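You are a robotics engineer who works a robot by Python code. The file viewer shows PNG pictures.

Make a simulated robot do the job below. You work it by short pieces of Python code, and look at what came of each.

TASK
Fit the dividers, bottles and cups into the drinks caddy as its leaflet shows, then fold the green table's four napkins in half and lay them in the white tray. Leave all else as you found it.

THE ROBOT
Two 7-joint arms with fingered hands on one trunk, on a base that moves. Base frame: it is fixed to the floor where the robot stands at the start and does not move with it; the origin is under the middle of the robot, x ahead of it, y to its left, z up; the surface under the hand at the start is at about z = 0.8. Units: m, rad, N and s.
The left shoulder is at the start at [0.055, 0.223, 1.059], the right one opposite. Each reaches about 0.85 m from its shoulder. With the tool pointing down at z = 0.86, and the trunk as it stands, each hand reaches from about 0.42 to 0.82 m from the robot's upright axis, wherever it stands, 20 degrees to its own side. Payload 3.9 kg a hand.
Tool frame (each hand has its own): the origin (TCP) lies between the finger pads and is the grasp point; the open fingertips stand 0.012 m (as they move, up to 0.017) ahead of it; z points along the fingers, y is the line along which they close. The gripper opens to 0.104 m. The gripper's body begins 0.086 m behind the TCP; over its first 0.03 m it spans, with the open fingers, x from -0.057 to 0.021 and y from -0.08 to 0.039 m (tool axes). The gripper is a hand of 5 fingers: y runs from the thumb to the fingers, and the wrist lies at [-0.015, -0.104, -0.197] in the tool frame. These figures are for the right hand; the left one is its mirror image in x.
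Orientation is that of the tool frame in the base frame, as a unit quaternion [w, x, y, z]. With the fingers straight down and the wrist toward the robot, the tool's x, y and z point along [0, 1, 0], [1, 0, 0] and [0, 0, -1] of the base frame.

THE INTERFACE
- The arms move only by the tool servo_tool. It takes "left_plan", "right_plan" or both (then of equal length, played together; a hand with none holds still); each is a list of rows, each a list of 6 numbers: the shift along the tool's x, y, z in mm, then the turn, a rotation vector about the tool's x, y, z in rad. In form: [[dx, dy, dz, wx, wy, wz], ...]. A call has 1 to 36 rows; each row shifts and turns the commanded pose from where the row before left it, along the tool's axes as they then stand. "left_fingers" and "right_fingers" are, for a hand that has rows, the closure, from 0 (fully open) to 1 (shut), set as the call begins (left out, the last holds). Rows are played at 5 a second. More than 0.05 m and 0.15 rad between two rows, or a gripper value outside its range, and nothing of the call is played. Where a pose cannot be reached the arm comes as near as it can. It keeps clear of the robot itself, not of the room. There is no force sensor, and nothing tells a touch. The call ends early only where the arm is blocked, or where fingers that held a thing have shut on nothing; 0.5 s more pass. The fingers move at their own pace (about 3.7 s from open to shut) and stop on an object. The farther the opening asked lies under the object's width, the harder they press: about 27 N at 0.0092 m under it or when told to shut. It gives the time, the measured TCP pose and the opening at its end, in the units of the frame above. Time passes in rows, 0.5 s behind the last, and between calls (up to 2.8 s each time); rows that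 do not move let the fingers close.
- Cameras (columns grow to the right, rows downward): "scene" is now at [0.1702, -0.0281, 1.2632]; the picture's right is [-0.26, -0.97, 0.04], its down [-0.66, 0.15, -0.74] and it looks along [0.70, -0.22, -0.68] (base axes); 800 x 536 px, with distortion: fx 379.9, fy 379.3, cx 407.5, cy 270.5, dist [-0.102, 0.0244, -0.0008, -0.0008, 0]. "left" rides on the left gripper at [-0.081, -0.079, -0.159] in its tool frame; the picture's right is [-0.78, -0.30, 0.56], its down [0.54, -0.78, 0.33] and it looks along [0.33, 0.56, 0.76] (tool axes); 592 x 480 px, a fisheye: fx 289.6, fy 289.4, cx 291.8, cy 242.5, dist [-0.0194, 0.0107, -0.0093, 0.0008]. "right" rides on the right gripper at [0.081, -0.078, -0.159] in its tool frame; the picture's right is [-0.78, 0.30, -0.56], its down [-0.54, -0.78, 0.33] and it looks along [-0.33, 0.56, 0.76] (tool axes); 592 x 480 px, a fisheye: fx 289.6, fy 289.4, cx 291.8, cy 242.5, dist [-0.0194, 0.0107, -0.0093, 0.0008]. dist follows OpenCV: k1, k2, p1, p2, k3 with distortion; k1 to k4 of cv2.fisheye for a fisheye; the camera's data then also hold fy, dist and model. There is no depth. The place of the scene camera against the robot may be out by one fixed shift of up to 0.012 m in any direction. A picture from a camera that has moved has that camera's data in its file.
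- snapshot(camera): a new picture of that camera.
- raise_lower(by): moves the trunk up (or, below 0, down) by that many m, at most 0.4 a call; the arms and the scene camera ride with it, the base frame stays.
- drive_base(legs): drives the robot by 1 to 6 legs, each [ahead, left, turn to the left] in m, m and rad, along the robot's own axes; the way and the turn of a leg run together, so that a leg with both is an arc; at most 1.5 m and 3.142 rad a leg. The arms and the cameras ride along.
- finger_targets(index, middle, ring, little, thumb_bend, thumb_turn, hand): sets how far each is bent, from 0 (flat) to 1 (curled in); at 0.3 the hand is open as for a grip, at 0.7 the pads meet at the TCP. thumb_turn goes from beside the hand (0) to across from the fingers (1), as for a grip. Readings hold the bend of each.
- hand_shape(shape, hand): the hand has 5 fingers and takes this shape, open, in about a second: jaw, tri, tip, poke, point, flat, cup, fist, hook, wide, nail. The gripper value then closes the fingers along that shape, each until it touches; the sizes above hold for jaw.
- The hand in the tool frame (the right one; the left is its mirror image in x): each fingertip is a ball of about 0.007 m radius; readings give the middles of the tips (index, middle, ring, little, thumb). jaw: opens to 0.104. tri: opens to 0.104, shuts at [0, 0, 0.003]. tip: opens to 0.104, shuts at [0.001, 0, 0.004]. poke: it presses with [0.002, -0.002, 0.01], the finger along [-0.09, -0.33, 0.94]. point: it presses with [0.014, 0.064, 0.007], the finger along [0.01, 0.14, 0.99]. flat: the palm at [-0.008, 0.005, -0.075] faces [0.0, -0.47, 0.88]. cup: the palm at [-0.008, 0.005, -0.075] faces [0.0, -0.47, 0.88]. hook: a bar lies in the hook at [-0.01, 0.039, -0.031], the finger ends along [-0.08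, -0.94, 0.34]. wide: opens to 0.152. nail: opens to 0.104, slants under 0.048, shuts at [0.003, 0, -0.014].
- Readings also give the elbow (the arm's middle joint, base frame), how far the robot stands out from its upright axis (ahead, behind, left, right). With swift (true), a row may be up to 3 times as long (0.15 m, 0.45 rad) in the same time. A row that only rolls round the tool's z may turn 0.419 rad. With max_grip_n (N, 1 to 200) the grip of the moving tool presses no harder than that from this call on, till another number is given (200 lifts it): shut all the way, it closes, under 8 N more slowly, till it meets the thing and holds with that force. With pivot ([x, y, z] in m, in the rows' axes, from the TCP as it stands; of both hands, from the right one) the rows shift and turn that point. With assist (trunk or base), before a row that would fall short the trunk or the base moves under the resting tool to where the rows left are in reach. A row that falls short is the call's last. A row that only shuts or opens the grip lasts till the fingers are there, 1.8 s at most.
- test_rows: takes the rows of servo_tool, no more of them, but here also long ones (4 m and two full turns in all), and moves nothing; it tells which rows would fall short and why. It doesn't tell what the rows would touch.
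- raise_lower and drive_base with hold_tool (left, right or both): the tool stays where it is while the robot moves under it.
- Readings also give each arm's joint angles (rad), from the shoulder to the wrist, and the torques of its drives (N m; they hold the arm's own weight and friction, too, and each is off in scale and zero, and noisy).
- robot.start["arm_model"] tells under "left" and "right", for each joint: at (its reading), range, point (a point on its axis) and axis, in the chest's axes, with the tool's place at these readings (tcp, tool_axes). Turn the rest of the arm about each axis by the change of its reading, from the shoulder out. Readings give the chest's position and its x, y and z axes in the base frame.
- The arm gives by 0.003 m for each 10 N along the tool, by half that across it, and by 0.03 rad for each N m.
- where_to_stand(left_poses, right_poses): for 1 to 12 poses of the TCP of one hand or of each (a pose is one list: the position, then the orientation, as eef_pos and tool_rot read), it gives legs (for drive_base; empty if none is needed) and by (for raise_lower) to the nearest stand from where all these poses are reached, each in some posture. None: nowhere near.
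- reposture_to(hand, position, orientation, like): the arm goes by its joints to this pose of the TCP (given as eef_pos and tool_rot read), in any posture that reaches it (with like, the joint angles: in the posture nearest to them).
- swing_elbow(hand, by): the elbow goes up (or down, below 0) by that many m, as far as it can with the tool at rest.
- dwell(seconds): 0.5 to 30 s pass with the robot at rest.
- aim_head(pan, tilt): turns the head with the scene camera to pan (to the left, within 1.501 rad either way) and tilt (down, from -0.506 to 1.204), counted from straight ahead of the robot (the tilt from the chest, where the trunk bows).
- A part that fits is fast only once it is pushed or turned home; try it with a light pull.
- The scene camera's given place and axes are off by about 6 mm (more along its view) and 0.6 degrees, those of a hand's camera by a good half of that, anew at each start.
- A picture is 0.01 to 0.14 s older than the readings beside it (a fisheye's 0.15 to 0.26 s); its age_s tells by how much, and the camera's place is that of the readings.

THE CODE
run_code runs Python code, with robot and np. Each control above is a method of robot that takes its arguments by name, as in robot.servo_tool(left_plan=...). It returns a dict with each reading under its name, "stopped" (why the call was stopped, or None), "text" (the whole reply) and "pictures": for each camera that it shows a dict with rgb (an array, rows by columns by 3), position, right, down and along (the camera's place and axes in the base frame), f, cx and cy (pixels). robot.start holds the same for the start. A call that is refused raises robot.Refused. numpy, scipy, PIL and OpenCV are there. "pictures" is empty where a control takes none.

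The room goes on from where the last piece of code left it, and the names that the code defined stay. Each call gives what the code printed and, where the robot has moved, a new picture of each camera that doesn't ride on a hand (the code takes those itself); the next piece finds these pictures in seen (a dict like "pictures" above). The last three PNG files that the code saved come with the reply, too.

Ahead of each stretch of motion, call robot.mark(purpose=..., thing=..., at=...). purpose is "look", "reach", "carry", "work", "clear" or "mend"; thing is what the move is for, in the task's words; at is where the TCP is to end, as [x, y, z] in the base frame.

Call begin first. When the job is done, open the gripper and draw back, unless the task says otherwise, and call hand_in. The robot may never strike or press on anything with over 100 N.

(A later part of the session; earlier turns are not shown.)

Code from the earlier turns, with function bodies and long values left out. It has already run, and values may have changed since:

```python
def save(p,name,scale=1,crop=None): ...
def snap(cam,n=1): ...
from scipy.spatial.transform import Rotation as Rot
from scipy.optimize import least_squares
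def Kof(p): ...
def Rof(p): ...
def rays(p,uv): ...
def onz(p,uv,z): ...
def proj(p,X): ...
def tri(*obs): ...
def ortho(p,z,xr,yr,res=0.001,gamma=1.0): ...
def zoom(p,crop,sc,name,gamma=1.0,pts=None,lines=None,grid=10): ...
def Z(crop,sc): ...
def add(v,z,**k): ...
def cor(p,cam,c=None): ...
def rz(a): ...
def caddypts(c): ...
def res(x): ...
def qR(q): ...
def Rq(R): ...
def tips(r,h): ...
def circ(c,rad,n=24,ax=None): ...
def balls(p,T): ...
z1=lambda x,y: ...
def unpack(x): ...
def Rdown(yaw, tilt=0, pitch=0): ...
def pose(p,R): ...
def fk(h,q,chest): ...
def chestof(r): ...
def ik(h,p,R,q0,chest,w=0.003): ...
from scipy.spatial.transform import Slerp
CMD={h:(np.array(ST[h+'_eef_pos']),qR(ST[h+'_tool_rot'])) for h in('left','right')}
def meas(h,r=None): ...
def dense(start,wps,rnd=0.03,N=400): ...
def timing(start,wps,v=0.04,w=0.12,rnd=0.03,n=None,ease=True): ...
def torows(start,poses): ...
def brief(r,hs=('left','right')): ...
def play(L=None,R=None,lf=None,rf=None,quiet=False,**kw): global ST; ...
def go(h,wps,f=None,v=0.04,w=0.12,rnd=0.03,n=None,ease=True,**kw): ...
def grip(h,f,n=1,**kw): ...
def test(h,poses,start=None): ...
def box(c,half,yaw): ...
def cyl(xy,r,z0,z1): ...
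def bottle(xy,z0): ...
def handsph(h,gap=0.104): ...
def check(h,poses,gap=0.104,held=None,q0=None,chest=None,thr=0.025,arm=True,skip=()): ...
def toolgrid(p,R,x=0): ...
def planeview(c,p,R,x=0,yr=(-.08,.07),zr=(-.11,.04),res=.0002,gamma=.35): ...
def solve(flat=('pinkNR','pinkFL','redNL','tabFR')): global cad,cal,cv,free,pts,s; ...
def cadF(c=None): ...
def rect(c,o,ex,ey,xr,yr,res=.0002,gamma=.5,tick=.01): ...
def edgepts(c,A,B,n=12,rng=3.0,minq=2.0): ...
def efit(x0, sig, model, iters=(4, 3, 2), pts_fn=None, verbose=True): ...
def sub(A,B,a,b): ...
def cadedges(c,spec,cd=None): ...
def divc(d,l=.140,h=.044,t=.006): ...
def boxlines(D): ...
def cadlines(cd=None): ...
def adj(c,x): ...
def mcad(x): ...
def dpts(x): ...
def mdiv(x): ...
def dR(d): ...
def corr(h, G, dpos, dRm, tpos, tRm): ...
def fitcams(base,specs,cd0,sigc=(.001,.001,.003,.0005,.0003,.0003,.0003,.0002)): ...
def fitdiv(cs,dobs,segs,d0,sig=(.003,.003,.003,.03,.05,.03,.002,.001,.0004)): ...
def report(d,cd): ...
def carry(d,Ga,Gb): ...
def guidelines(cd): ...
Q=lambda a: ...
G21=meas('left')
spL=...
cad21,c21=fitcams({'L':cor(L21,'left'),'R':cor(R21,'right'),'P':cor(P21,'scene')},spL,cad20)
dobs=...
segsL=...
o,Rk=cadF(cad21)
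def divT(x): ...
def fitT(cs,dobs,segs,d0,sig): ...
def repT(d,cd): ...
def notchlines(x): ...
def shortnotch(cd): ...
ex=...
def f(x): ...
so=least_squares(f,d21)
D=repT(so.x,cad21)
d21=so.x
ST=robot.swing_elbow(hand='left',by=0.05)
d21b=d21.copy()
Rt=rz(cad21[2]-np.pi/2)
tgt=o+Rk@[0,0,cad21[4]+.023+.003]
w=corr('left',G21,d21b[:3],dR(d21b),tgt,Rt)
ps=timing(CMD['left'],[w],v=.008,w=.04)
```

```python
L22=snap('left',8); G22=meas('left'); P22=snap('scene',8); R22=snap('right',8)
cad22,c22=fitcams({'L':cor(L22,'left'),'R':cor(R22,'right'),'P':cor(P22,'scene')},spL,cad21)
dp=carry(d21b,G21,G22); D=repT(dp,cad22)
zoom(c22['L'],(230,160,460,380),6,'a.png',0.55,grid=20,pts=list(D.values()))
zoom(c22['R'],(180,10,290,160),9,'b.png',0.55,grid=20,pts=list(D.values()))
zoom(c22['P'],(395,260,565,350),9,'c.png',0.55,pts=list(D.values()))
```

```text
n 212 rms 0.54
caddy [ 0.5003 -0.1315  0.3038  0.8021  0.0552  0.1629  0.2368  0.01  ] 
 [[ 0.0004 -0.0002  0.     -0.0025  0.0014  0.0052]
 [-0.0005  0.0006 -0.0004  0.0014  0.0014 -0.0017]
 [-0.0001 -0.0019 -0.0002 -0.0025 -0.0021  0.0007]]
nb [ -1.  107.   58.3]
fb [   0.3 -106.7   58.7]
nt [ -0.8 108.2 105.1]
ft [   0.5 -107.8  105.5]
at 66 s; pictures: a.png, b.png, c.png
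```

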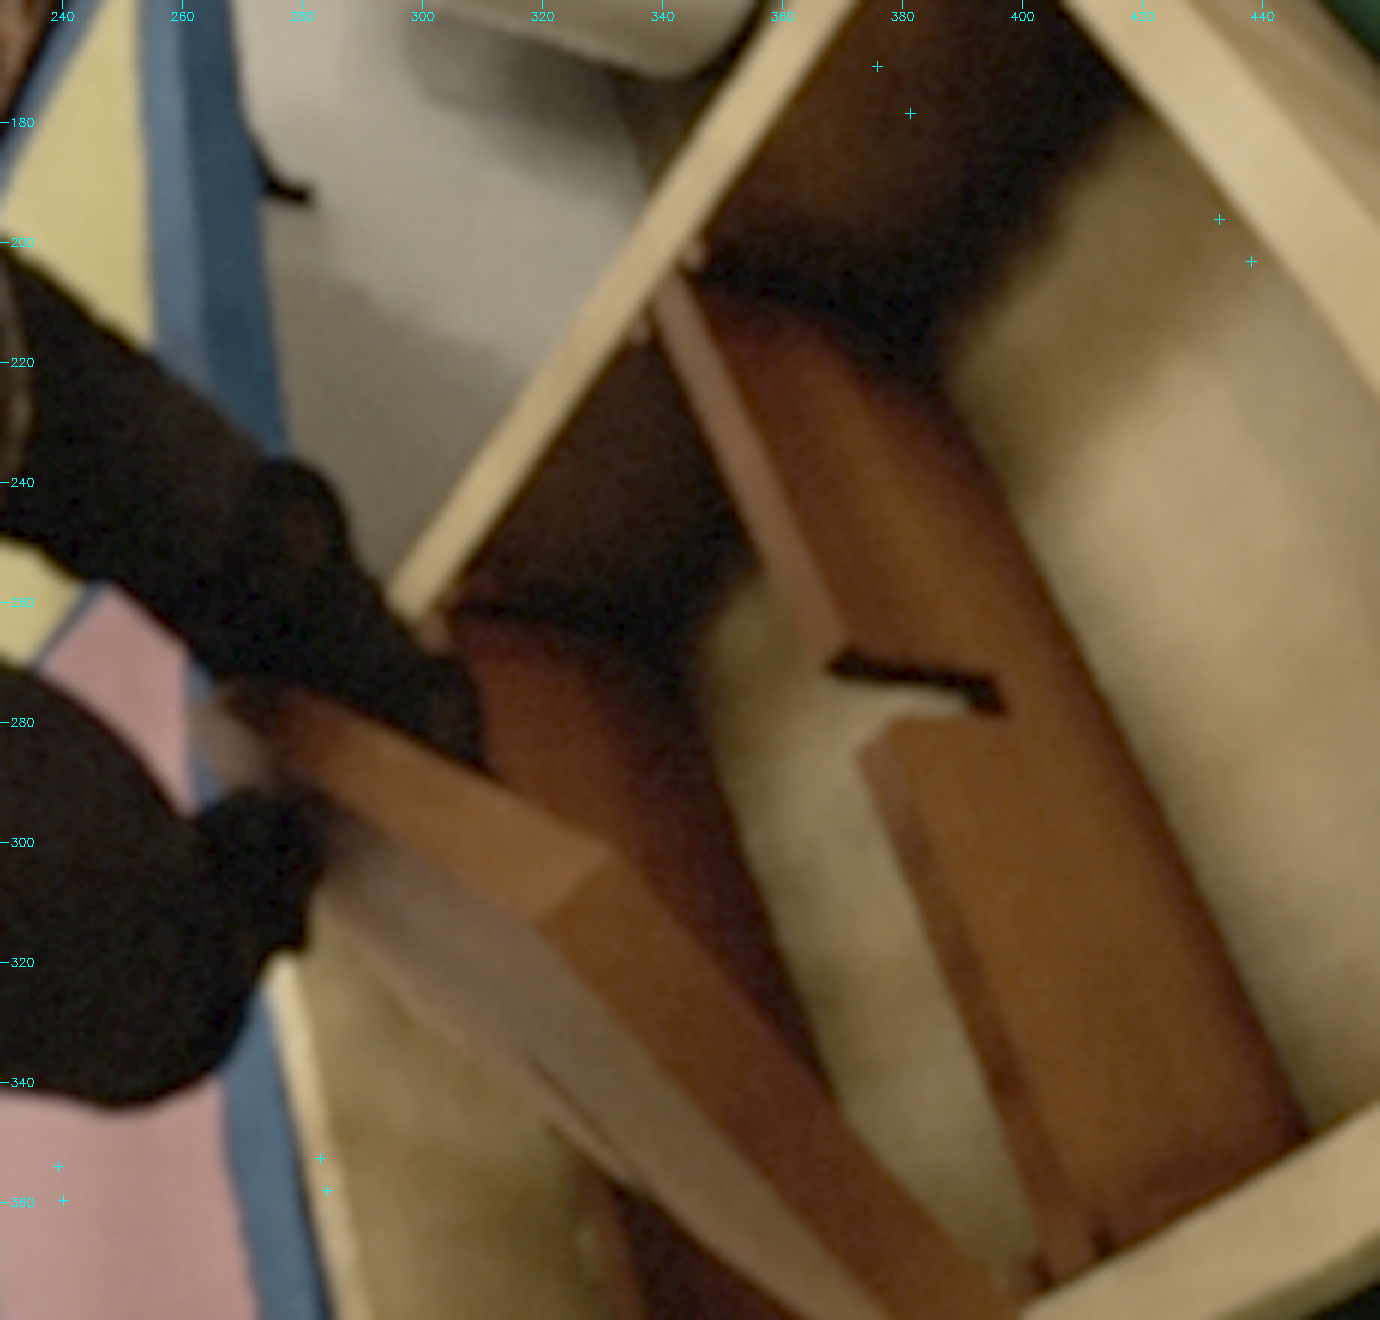

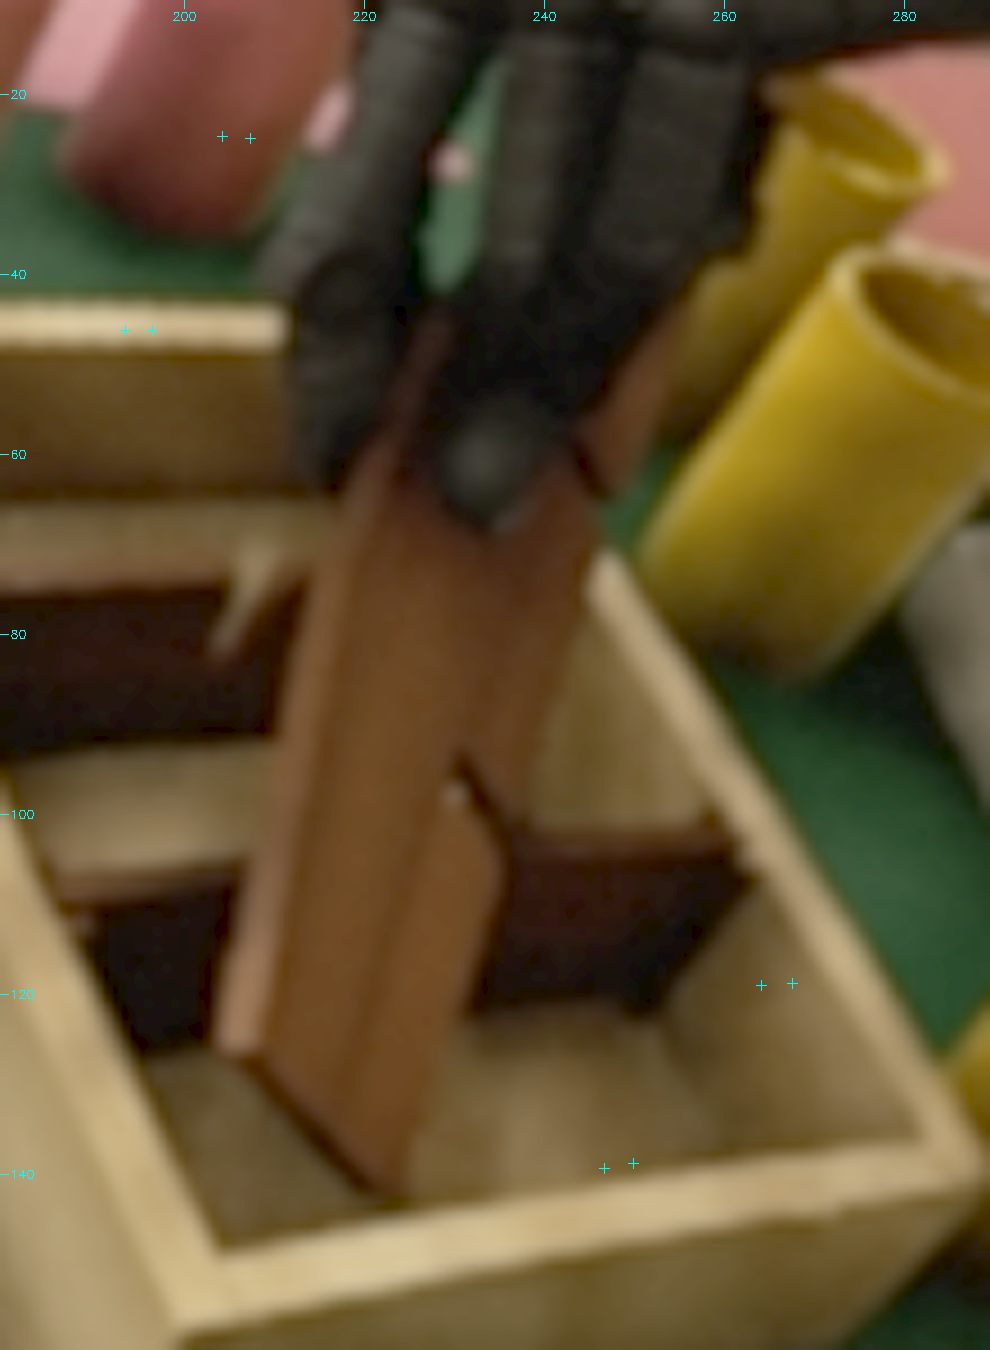

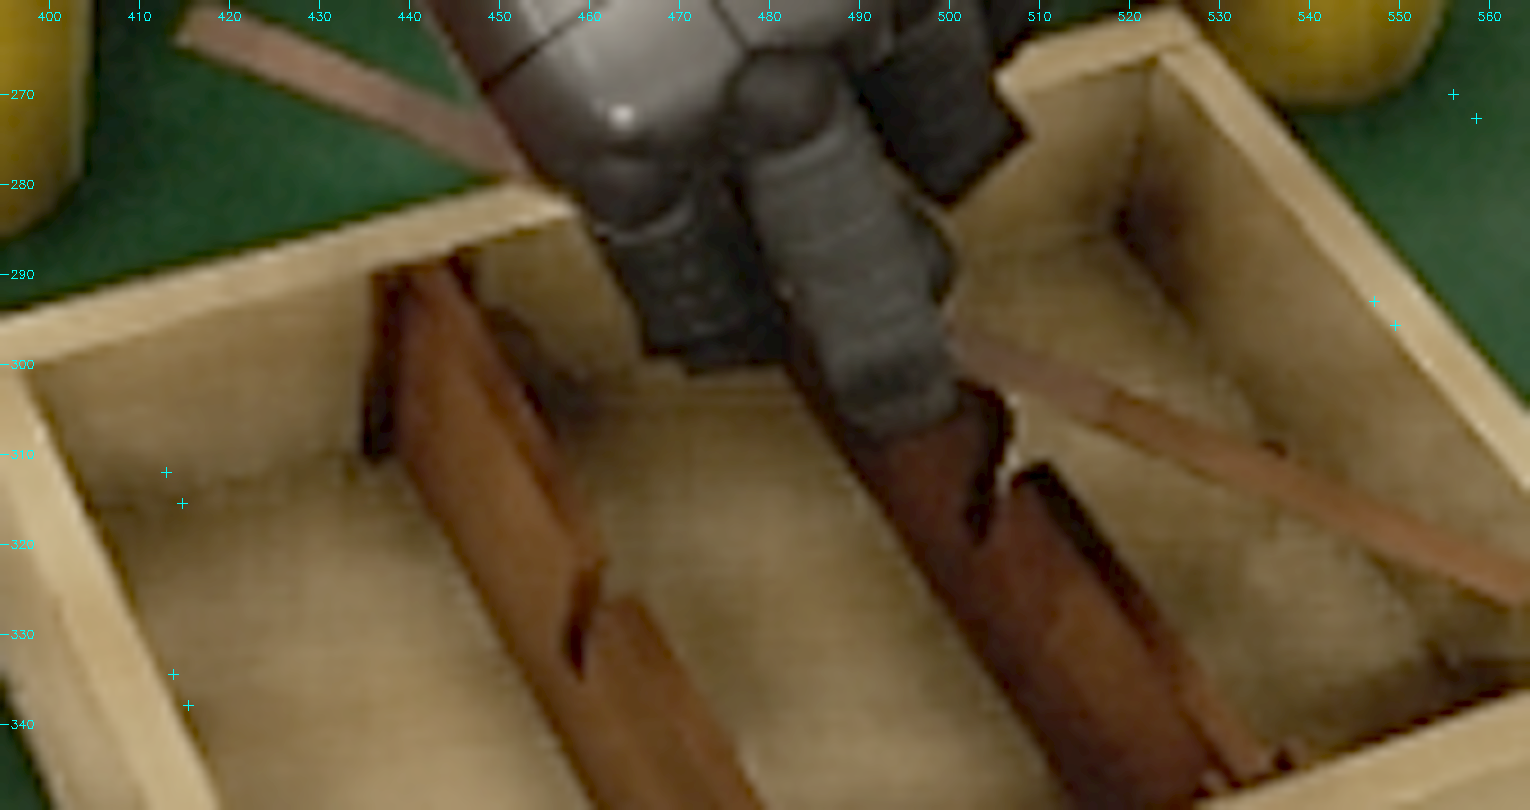

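```python
print(ST['left_fingertips'],ST['left_bend'])
zoom(c22['L'],(200,200,500,460),5,'a.png',0.55,grid=20)
zoom(c22['R'],(160,0,320,170),7,'b.png',0.55,grid=20)
zoom(c22['P'],(395,220,600,360),7,'c.png',0.55)
```

```text
[[-0.0067, -0.0078, -0.0007], [0.0061, 0.0083, 0.0061], [0.0247, -0.0037, -0.0658], [0.0367, -0.0065, -0.0698], [0.0161, 0.0032, -0.0036]] [0.74, 0.66, 1.0, 1.0, 0.73, 1.0]
at 66 s; pictures: a.png, b.png, c.png
```

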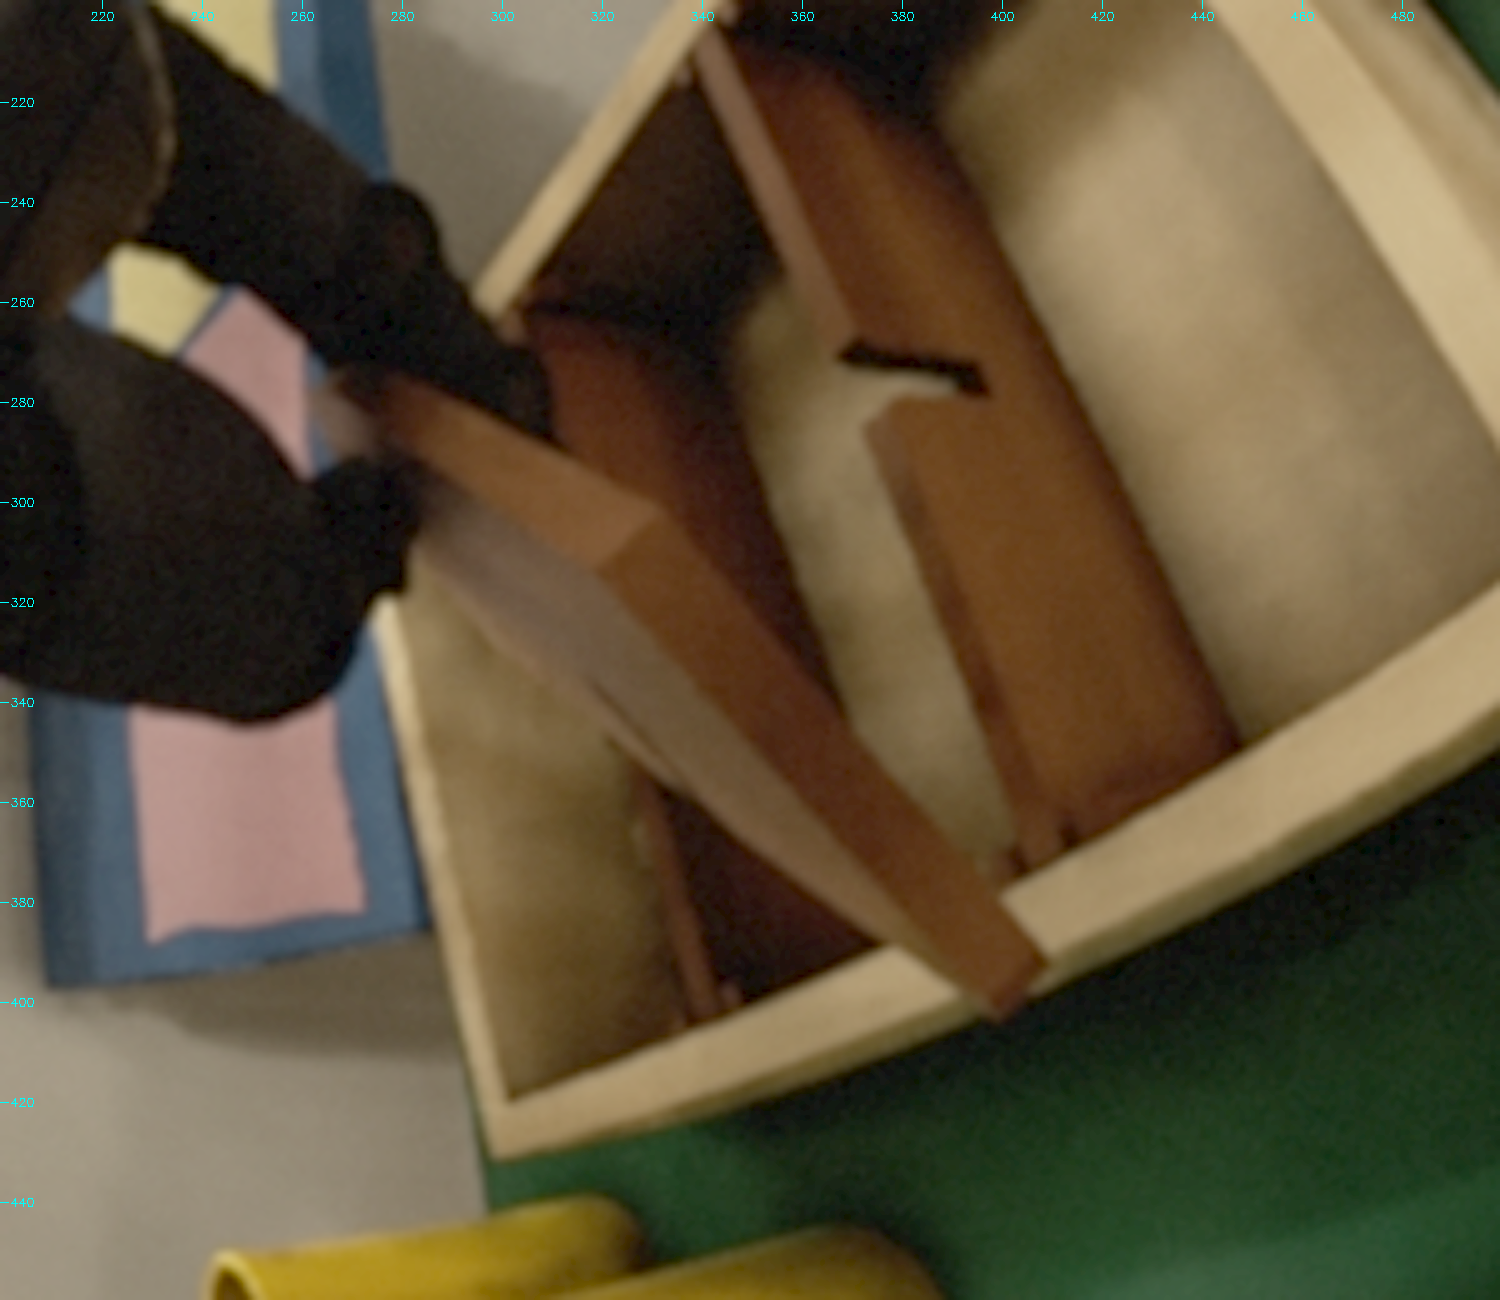

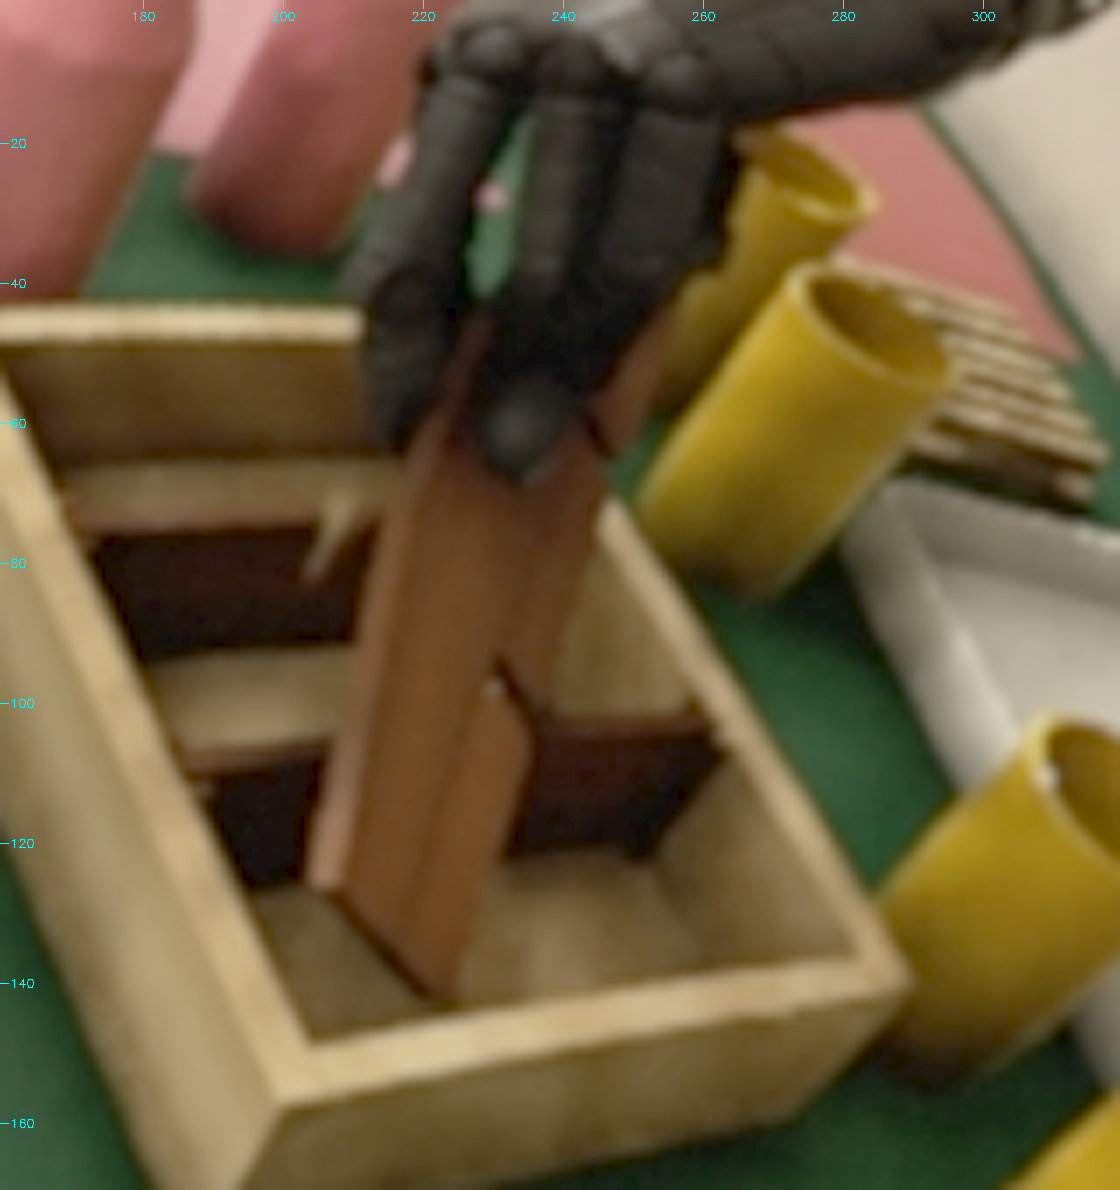

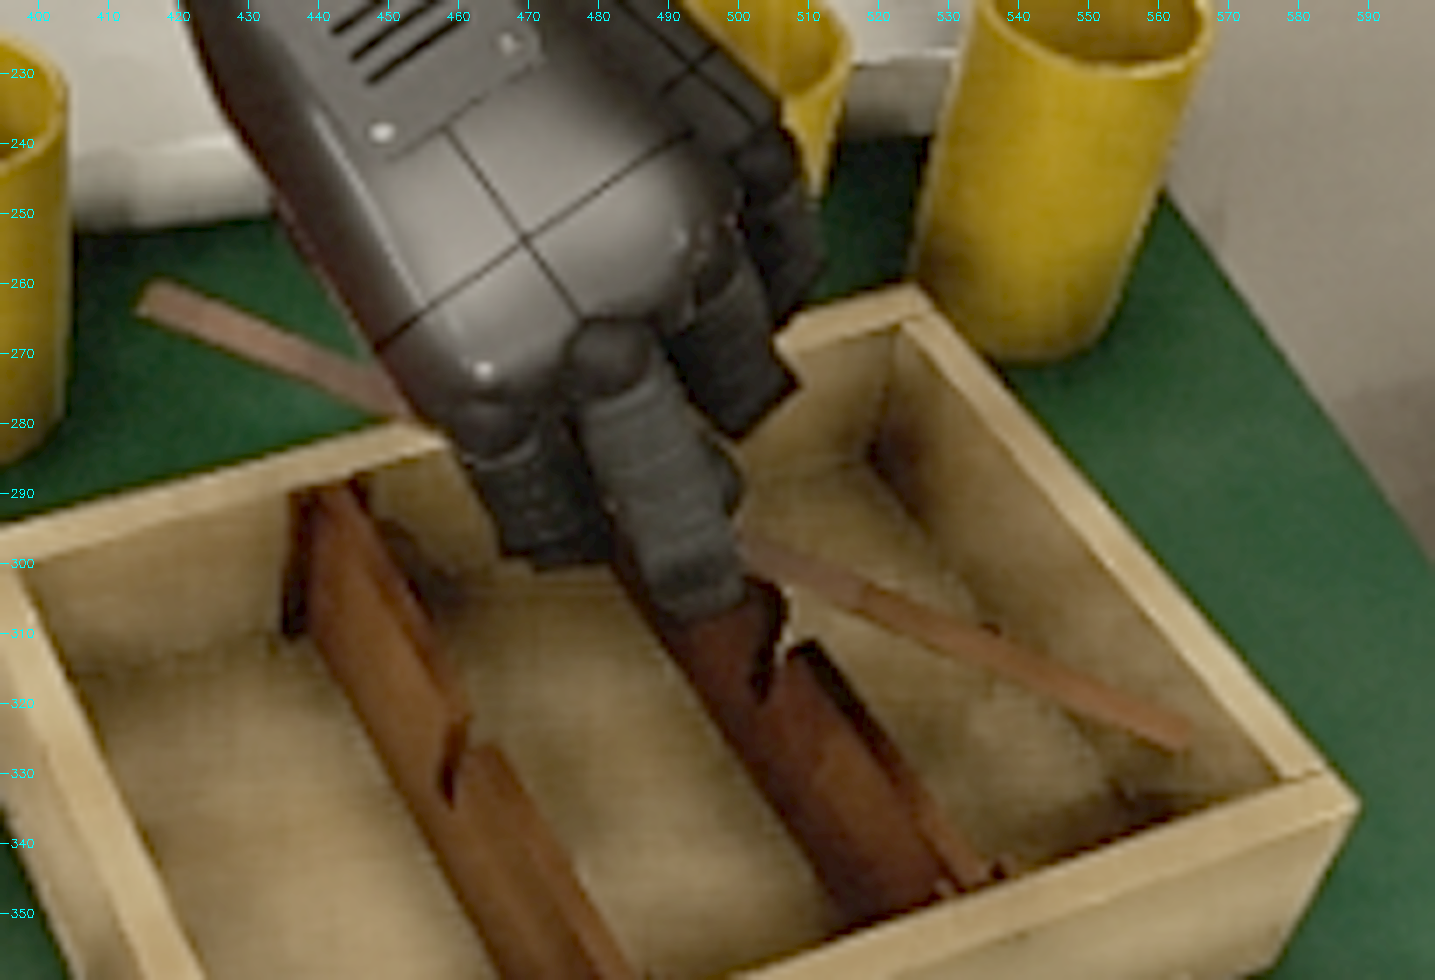

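```python
zL=Z((200,200),5);zR=Z((160,0),7);zP=Z((395,220),7)
dobs=[('L','ntr',zL(660,512)),('L','ntl',zL(600,570)),('L','nbr',zL(1050,965)),('L','nbl',zL(1003,1020)),('R','ftr',zR(306,887)),('R','ftl',zR(345,885)),('R','fbl',zR(456,995)),('P','ftr',zP(1178,752)),('P','ftl',zP(1195,722)),('P','nbr',zP(136,308)),('P','nbl',zP(155,279))]
def f(x):
    D=divT(x); return np.r_[np.concatenate([(proj(c22[k],D[n])[0]-u)/.7 for k,n,u in dobs]),(x[6:]-[.2145,.045,.006,.213])/[.001,.001,.0002,.002]]
x0=np.r_[G22[0]-[0,.008,.015],cad22[2]-np.pi/2-.7,.65,0,.2145,.045,.006,.213]
so=least_squares(f,x0,loss='soft_l1'); d22=so.x; print(d22,np.round(so.fun*.7,1)); D=repT(d22,cad22)
Rd=dR(d22); print('div axes in world',Rd.T,'\ndiv axes in tool',(G22[1].T@Rd).T,'\ntcp in div',Rd.T@(G22[0]-d22[:3]))
print([np.round(Rd.T@(t-d22[:3]),4) for t in tips(ST,'left')])
for nm,v in dict(wrist=[.015,-.104,-.197],cam=[-.086,-.087,-.17],knuck=[.045,.025,-.075],thb=[0,-.045,-.06]).items(): print(nm,Rd.T@(G22[0]+G22[1]@v-d22[:3]))
zoom(c22['R'],(160,0,320,170),5,'b.png',0.55,grid=20,lines=boxlines(D)+notchlines(d22))
```

```text
[ 0.5139 -0.1326  0.8907 -2.0064  0.7606  0.3533  0.2154  0.0486  0.0058  0.2137] [ 0.8 -0.3 -0.5  0.3  0.2 -0.  -1.1  0.   1.3 -0.3 -0.4 -0.2 -0.6  1.1 -0.1 -0.4 -0.8 -0.1  0.4  0.3 -0.7  0.7  0.6  2.5 -0.6  0.2]
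nb [ 87.6  72.9 105.8]
fb [-27.9 -93.9  38.8]
nt [ 53.6  84.4 138.5]
ft [-62.8 -83.7  71.1]
div axes in world [[-0.2823 -0.9067 -0.3133]
 [ 0.6059 -0.4217  0.6745]
 [-0.7437  0.0006  0.6685]] 
div axes in tool [[ 0.5287  0.4752  0.7033]
 [ 0.8435 -0.3872 -0.3724]
 [ 0.0953  0.7901 -0.6055]] 
tcp in div [-0.0074 -0.006   0.0202]
[array([-0.0151, -0.0083,  0.0139]), array([ 0.0041, -0.0063,  0.0237]), array([-0.0424,  0.0408,  0.0595]), array([-0.0402,  0.0535,  0.0609]), array([0.0001, 0.0077, 0.0265])]
wrist [-0.1874  0.1203  0.0588]
cam [-0.2138  0.0185  0.0462]
knuck [-0.0245  0.0502  0.0897]
thb [-0.071   0.0338  0.021 ]
at 66 s; pictures: b.png
```

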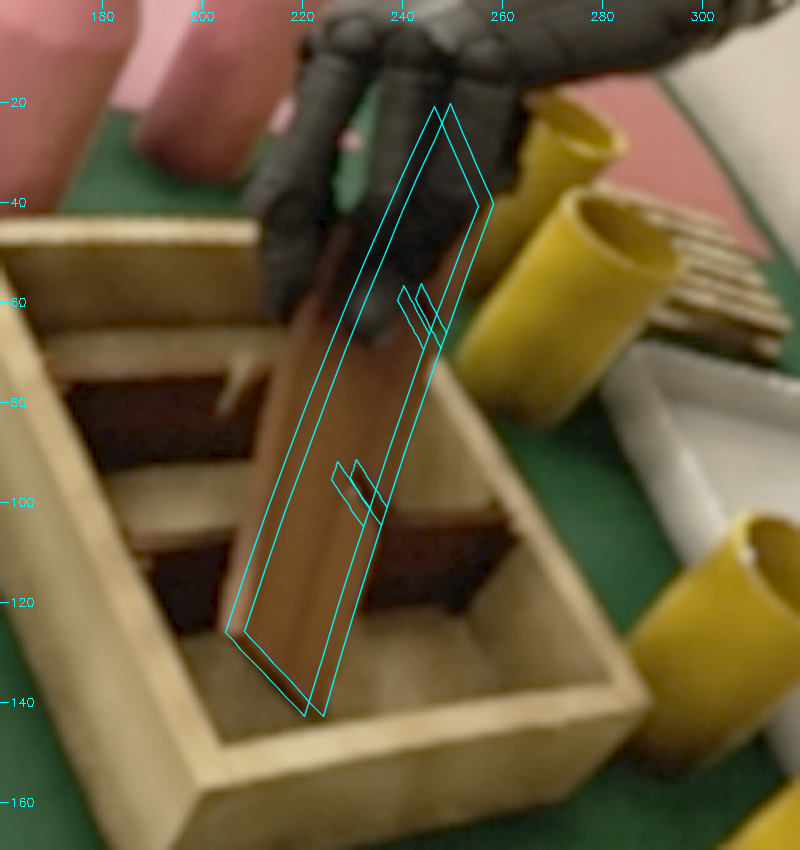

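```python
o,Rk=cadF(cad22); Rt=rz(cad22[2]-np.pi/2)
RG=np.array([[-1,0,0],[0,1,0],[0,0,-1.]]).T   # right tool axes in divider frame
pG=np.array([.056,0,.020])
def heldpts(G,dpos,Rd,l=.214): return (np.array([G[1].T@(dpos+Rd@[x,0,z]-G[0]) for x in np.linspace(-l/2+.003,l/2-.003,13) for z in(-.02,.02)]),.004)
hl=heldpts(G22,d22[:3],Rd)
def handgap(pl,pr,gl=.006,gr=.04):
    C1,r1,n1=handsph('left',gl);C2,r2,n2=handsph('right',gr)
    Dm=np.linalg.norm((pl[0]+C1@pl[1].T)[:,None]-(pr[0]+C2@pr[1].T)[None],axis=2)-r1[:,None]-r2[None]
    i,j=np.unravel_index(Dm.argmin(),Dm.shape); return round(Dm.min(),4),n1[i],n2[j]
cands={}
for nm,(yaw,roll,pitch,c) in dict(a=(-1.9,.45,.2,[.53,-.12,.965]),b=(-1.7,.4,.15,[.53,-.12,.975]),c=(-1.5,.3,.1,[.52,-.11,.99]),d=(-1.75,.55,.25,[.54,-.13,.955])).items():
    Rn=dR([0,0,0,yaw,roll,pitch]); c=np.array(c)
    w=corr('left',G22,d22[:3],Rd,c,Rn)
    pl=timing(CMD['left'],[(CMD['left'][0]+[0,0,.04],None),w],v=.02,w=.06)
    print(nm); check('left',pl,.006,held=hl,skip=('caddy',)); print(test('left',pl).split('\n')[0])
    g=(c+Rn@pG,Rn@RG); pre=(g[0]+Rn@[.01,0,.05],g[1])
    pr=timing(CMD['right'],[(pre[0]+[-.02,-.07,.01],g[1]),pre,g])
    check('right',pr,.04); print(test('right',pr).split('\n')[0],handgap(w,g)); cands[nm]=(pl,pr,c,Rn)
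```

```text
a
left 10 rows; close: {} ik err 0.0045 q [ 1.79 -0.27 -1.47  0.13  2.65 -1.98 -2.08] elbow [0.3644 0.1147 1.0829]
left hand would fall short: row 10 (row 10: joint 5 at its end (1 is at the shoulder); short by 0.004 m and 0.017 rad; the last pose is in reach with the trunk moved by -0.05 m; with assist the robot looks for a place from which the rows are in reach)
right 16 rows; close: {} ik err 0.0002 q [-0.56  2.5   0.78  2.37  0.76 -1.3   2.29] elbow [ 0.244  -0.4095  1.2539]
every row is in reach (np.float64(0.025), 'fing', 'fing')
b
left 12 rows; close: {} ik err 0.0000 q [ 1.76  0.01 -1.45  0.65  2.72 -1.6  -1.85] elbow [0.3823 0.2046 1.0731]
every row is in reach
right 14 rows; close: {} ik err 0.0001 q [-0.48  2.39  0.73  2.3   0.79 -1.02  2.  ] elbow [ 0.2144 -0.439   1.2501]
every row is in reach (np.float64(0.0248), 'fing', 'fing')
c
left 16 rows; close: {} ik err 0.0000 q [ 1.73  0.22 -1.44  1.02  2.77 -1.28 -1.67] elbow [0.3786 0.2748 1.0646]
every row is in reach
right 13 rows; close: {} ik err 0.0001 q [-0.31  2.46  0.59  2.19  1.06 -0.68  1.68] elbow [ 0.1876 -0.4241  1.2839]
every row is in reach (np.float64(0.0246), 'fing', 'fing')
d
left 10 rows; close: {} ik err 0.0000 q [ 1.79 -0.04 -1.5   0.63  2.62 -1.59 -1.94] elbow [0.3806 0.188  1.0818]
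every row is in reach
right 15 rows; close: {} ik err 0.0001 q [-0.66  2.32  0.72  2.38  0.39 -1.19  2.24] elbow [ 0.2344 -0.4571  1.206 ]
every row is in reach (np.float64(0.0247), 'fing', 'fing')
at 66 s; pictures: scene
```

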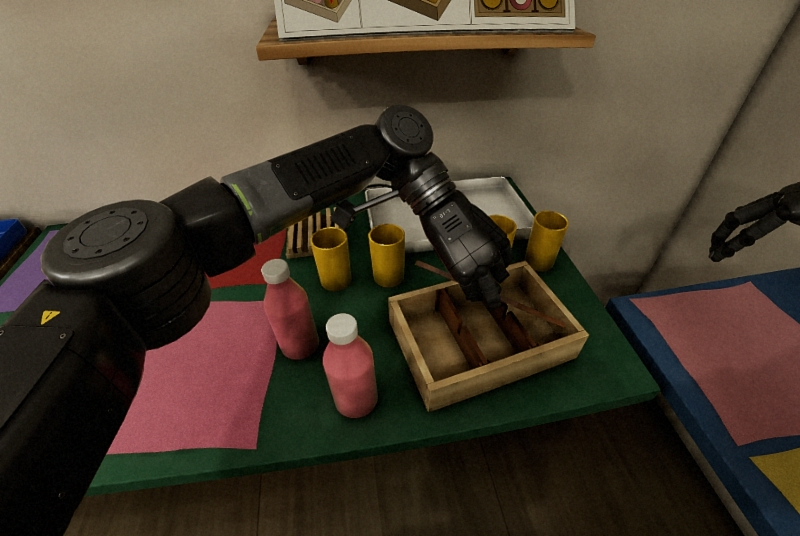

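```python
Rn=dR([0,0,0,-1.68,.42,.17]); c=np.array([.53,-.12,.962])
w=corr('left',G22,d22[:3],Rd,c,Rn)
pl=timing(CMD['left'],[(CMD['left'][0]+[0,0,.035],None),w],v=.02,w=.06)
g=(c+Rn@pG,Rn@RG); pre=(g[0]+Rn@[.03,0,.06],g[1])
pr=timing(CMD['right'],[(pre[0]+[-.01,-.08,.01],Slerp([0,1],Rot.from_matrix([CMD['right'][1],g[1]]))(.75).as_matrix()),pre],n=len(pl)+2,)
check('left',pl,.006,held=hl,skip=('caddy',)); check('right',pr,.06)
print(test('left',pl).split('\n')[0],test('right',pr).split('\n')[0],min(handgap(pl[min(i,len(pl)-1)],q,gr=.1) for i,q in enumerate(pr)), np.abs(np.array(torows(CMD['right'],pr))).max(0))
robot.mark(purpose='mend',thing='long divider',at=[float(x) for x in g[0]])
play(L=pl,R=pr,rf=0.66)
print(ST['left_fingertips'])
```

```text
left 12 rows; close: {} ik err 0.0000 q [ 1.75  0.04 -1.47  0.73  2.7  -1.54 -1.85] elbow [0.3829 0.2155 1.069 ]
right 14 rows; close: {} ik err 0.0001 q [-0.27  2.2   0.65  2.38  0.88 -0.97  1.81] elbow [ 0.1535 -0.4829  1.2365]
every row is in reach every row is in reach (np.float64(0.0622), 'fing', 'fing') [25.3556 15.5806  7.6515  0.0385  0.0046  0.0813]
left pos [ 0.5168 -0.1142  0.9786] err mm [-1.3  1.3  1.8] rot err [ 0.002 -0.001 -0.002] gap 0.0 elbow [0.383, 0.218, 1.049] 
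   q [1.679, 0.044, -1.258, 0.764, 2.498, -1.566, -1.759] tq [20.65, -0.4, 3.67, 2.25, 0.92, 0.1, -0.17]
right pos [ 0.4889 -0.213   1.0215] err mm [-1.2  1.1  1.7] rot err [-0.002 -0.    -0.002] gap 0.0354 elbow [0.146, -0.472, 1.253] 
   q [-0.204, 2.246, 0.581, 2.382, 0.895, -0.927, 1.85] tq [8.67, 6.91, 5.42, -3.94, -0.83, 0.05, 0.0]
[[-0.0067, -0.0078, -0.0007], [0.0061, 0.0083, 0.0061], [0.0247, -0.0037, -0.0658], [0.0367, -0.0065, -0.0698], [0.0161, 0.0032, -0.0036]]
at 70 s; pictures: scene
```

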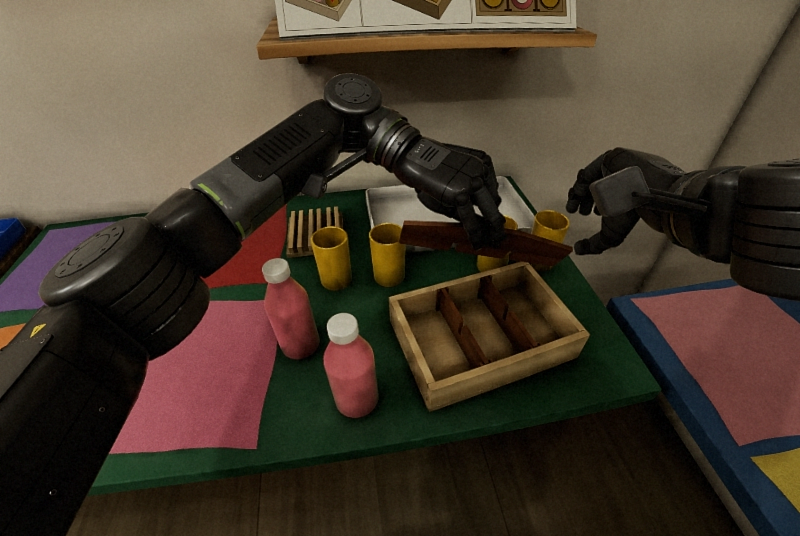

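```python
L23=snap('left',6); G23=meas('left'); P23=snap('scene',6); R23=snap('right',6)
c23={'L':cor(L23,'left'),'R':cor(R23,'right'),'P':cor(P23,'scene')}
def carryT(d,Ga,Gb):
    Q=Gb[1]@Ga[1].T; Rm=Q@dR(d); pos=Gb[0]+Q@(d[:3]-Ga[0])
    so=least_squares(lambda a:Rot.from_matrix(dR([0,0,0,*a])@Rm.T).as_rotvec(),d[3:6]); return np.r_[pos,so.x,d[6:]]
dp=carryT(d22,G22,G23); D=divT(dp); print(dp)
zoom(c23['L'],(200,200,500,460),4,'a.png',0.55,grid=20,lines=boxlines(D))
zoom(c23['R'],(60,100,400,440),4,'b.png',0.55,grid=20,lines=boxlines(D))
zoom(c23['P'],(380,140,660,380),5,'c.png',0.55,lines=boxlines(D),grid=20)
```

```text
[ 0.5303 -0.1198  0.9617 -1.6829  0.4261  0.1733  0.2154  0.0486  0.0058  0.2137]
at 70 s; pictures: a.png, b.png, c.png
```

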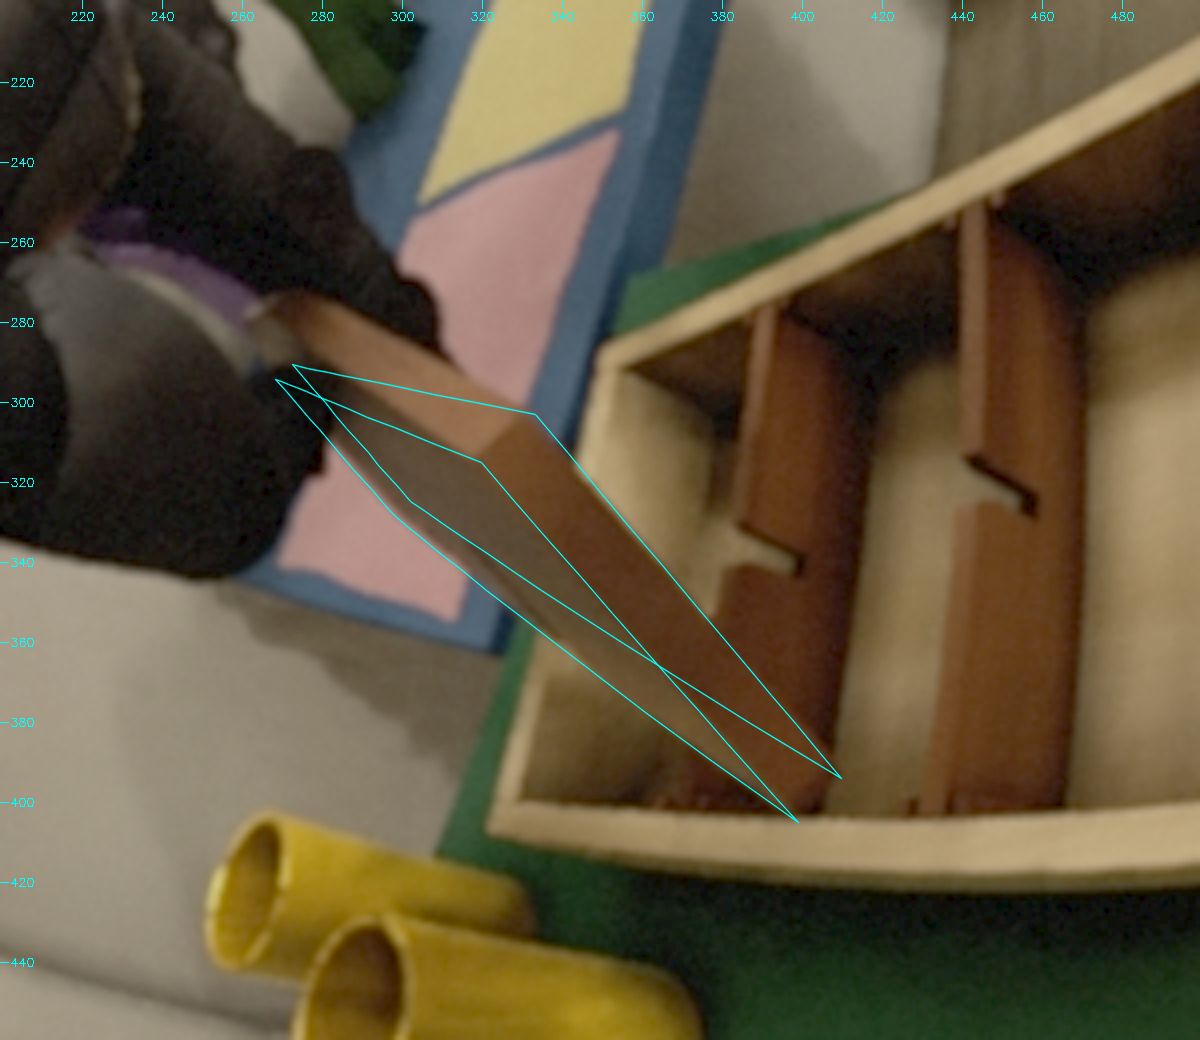

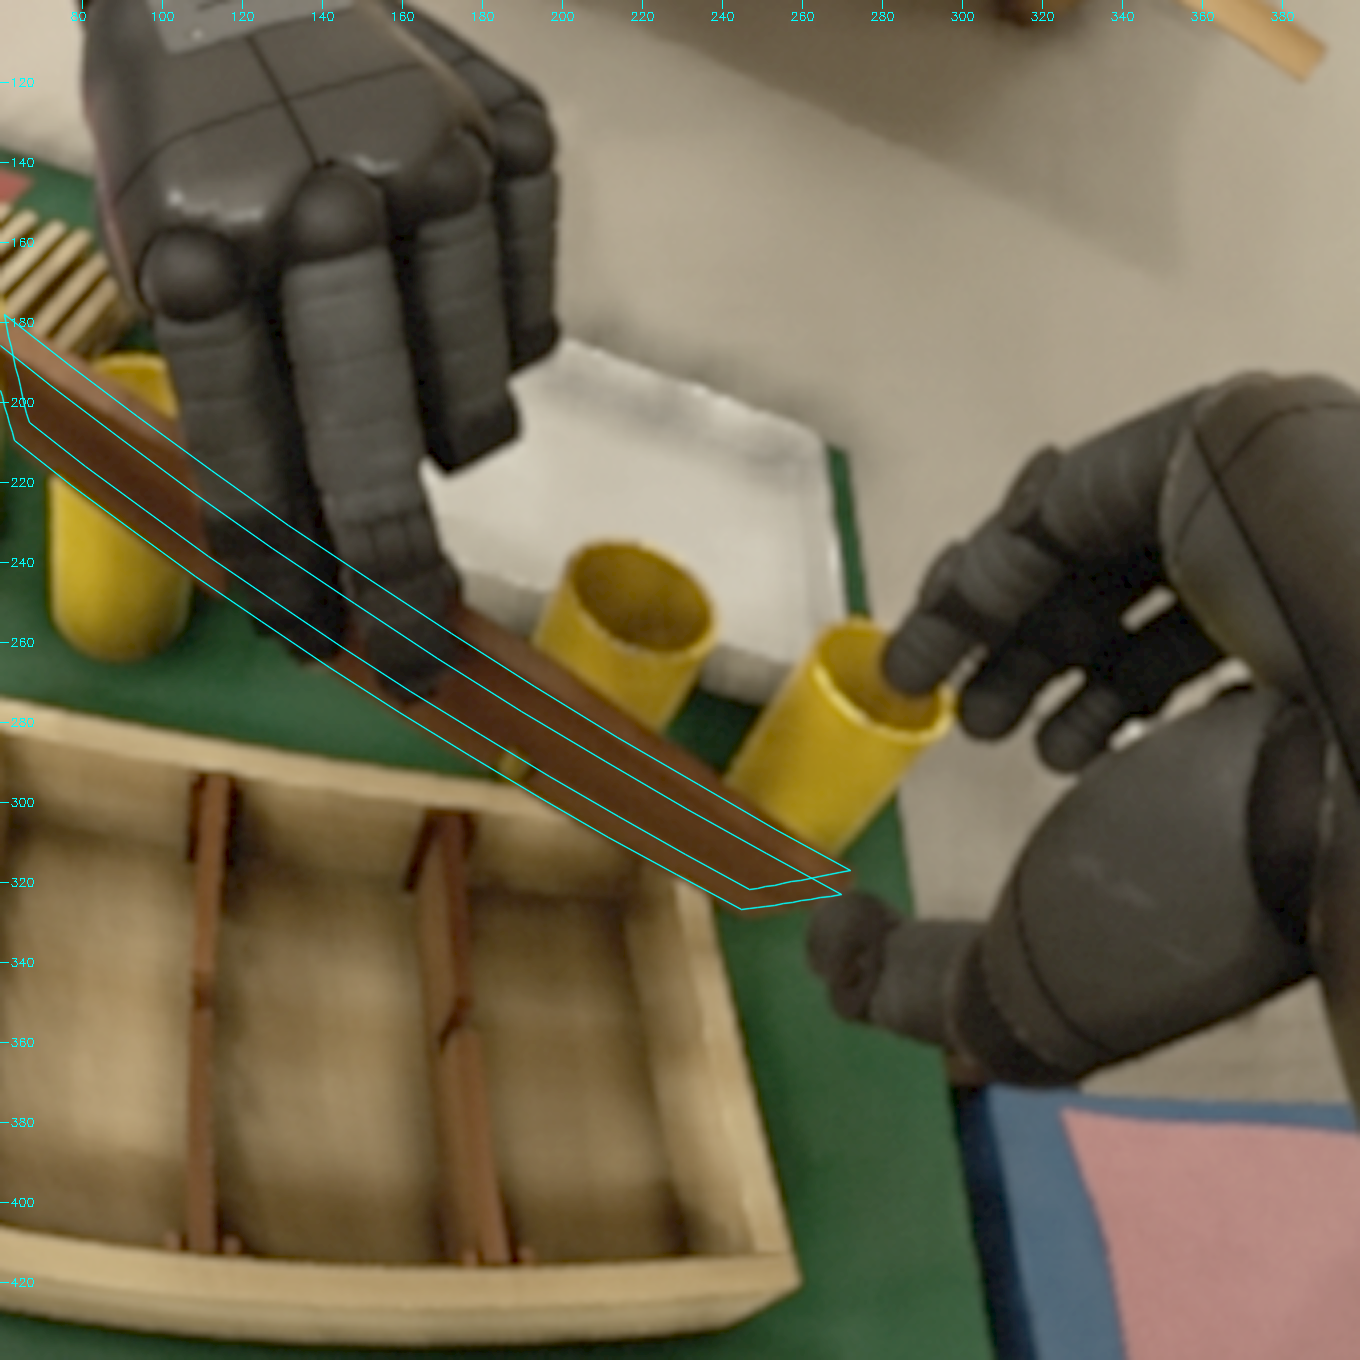

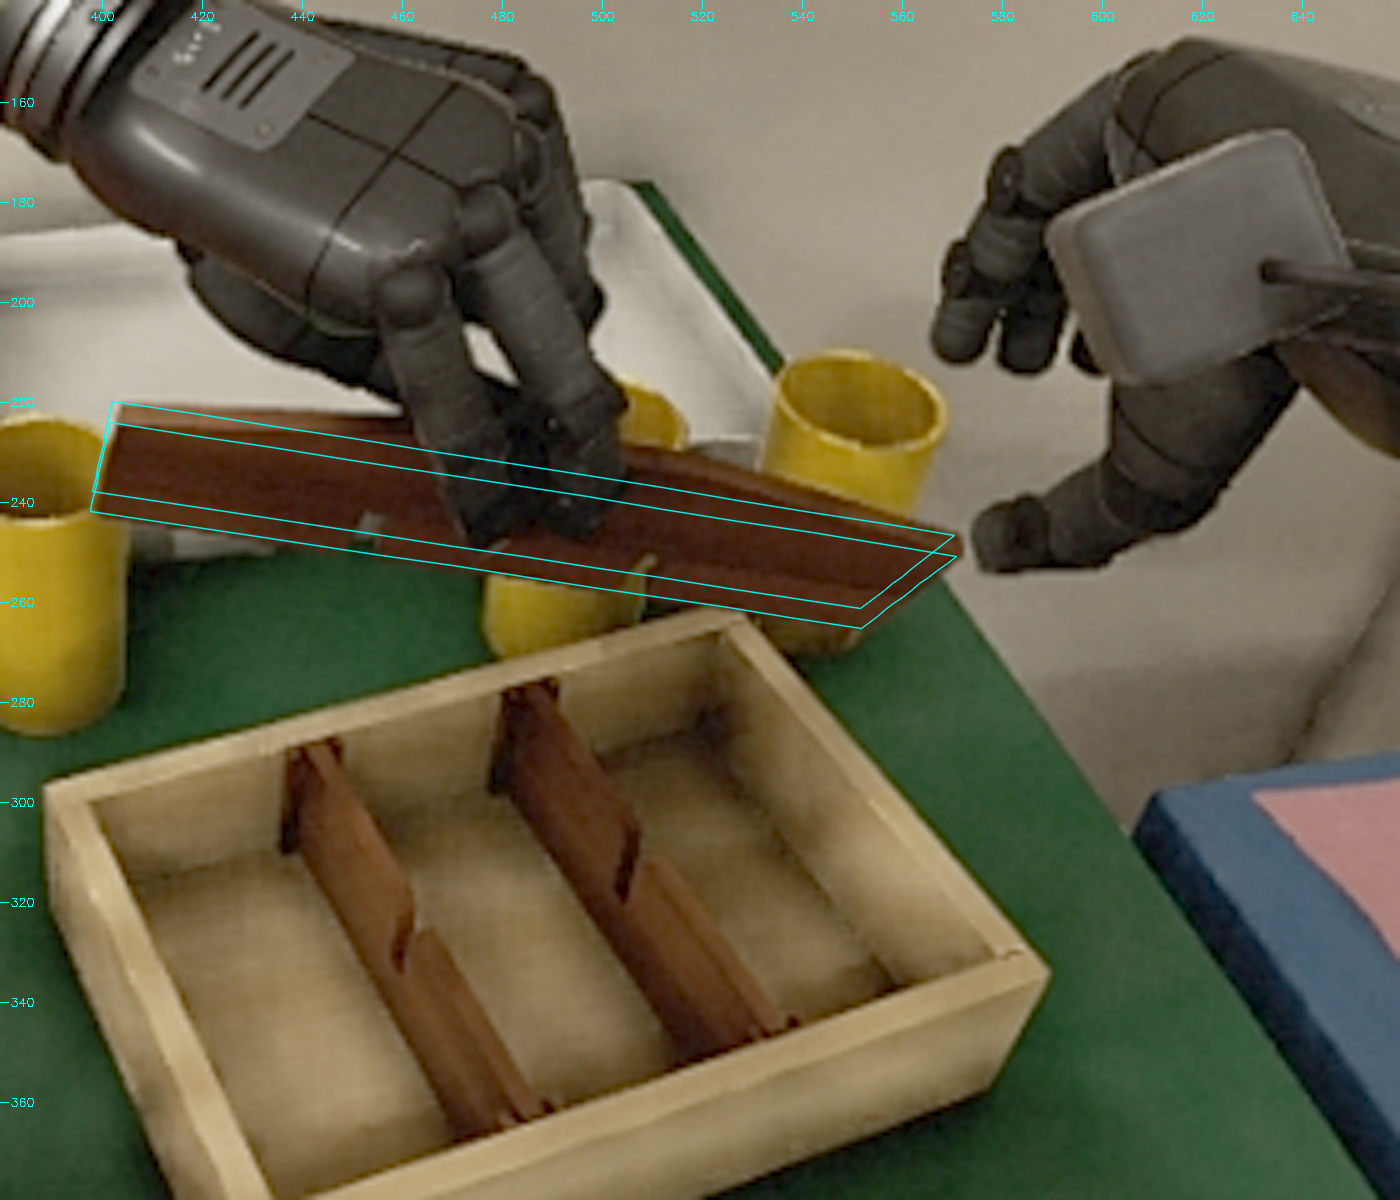

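```python
Rn=dR(dp); err=meas('right')[0]-CMD['right'][0]
g=(dp[:3]+Rn@[.052,-.0005,.018]-err,Rn@RG)
pr=timing(CMD['right'],[(g[0]+Rn@[.003,0,.03],g[1]),g],v=.015,rnd=.015)
print(test('right',pr).split('\n')[0],handgap(CMD['left'],g))
play(R=pr,rf=0.78)
R24=snap('right',3); zoom(cor(R24,'right'),(120,130,420,400),4,'a.png',0.55,grid=20,lines=boxlines(D))
print([np.round(Rn.T@(t-dp[:3]),4) for t in tips(ST,'right')])
```

```text
every row is in reach (np.float64(0.0218), 'fing', 'fing')
right pos [ 0.519  -0.1728  0.9689] err mm [-0.4  1.4  1.7] rot err [-0.006  0.     0.002] gap 0.0202 elbow [0.223, -0.44, 1.238] 
   q [-0.536, 2.377, 0.724, 2.328, 0.672, -1.038, 2.066] tq [11.55, 3.48, 5.06, -2.62, -0.99, -0.2, 0.07]
[array([0.0458, 0.0174, 0.0135]), array([0.0631, 0.0192, 0.0137]), array([0.0786, 0.0195, 0.017 ]), array([0.0934, 0.0217, 0.0303]), array([ 0.0518, -0.0189,  0.0145])]
at 71 s; pictures: scene, a.png
```

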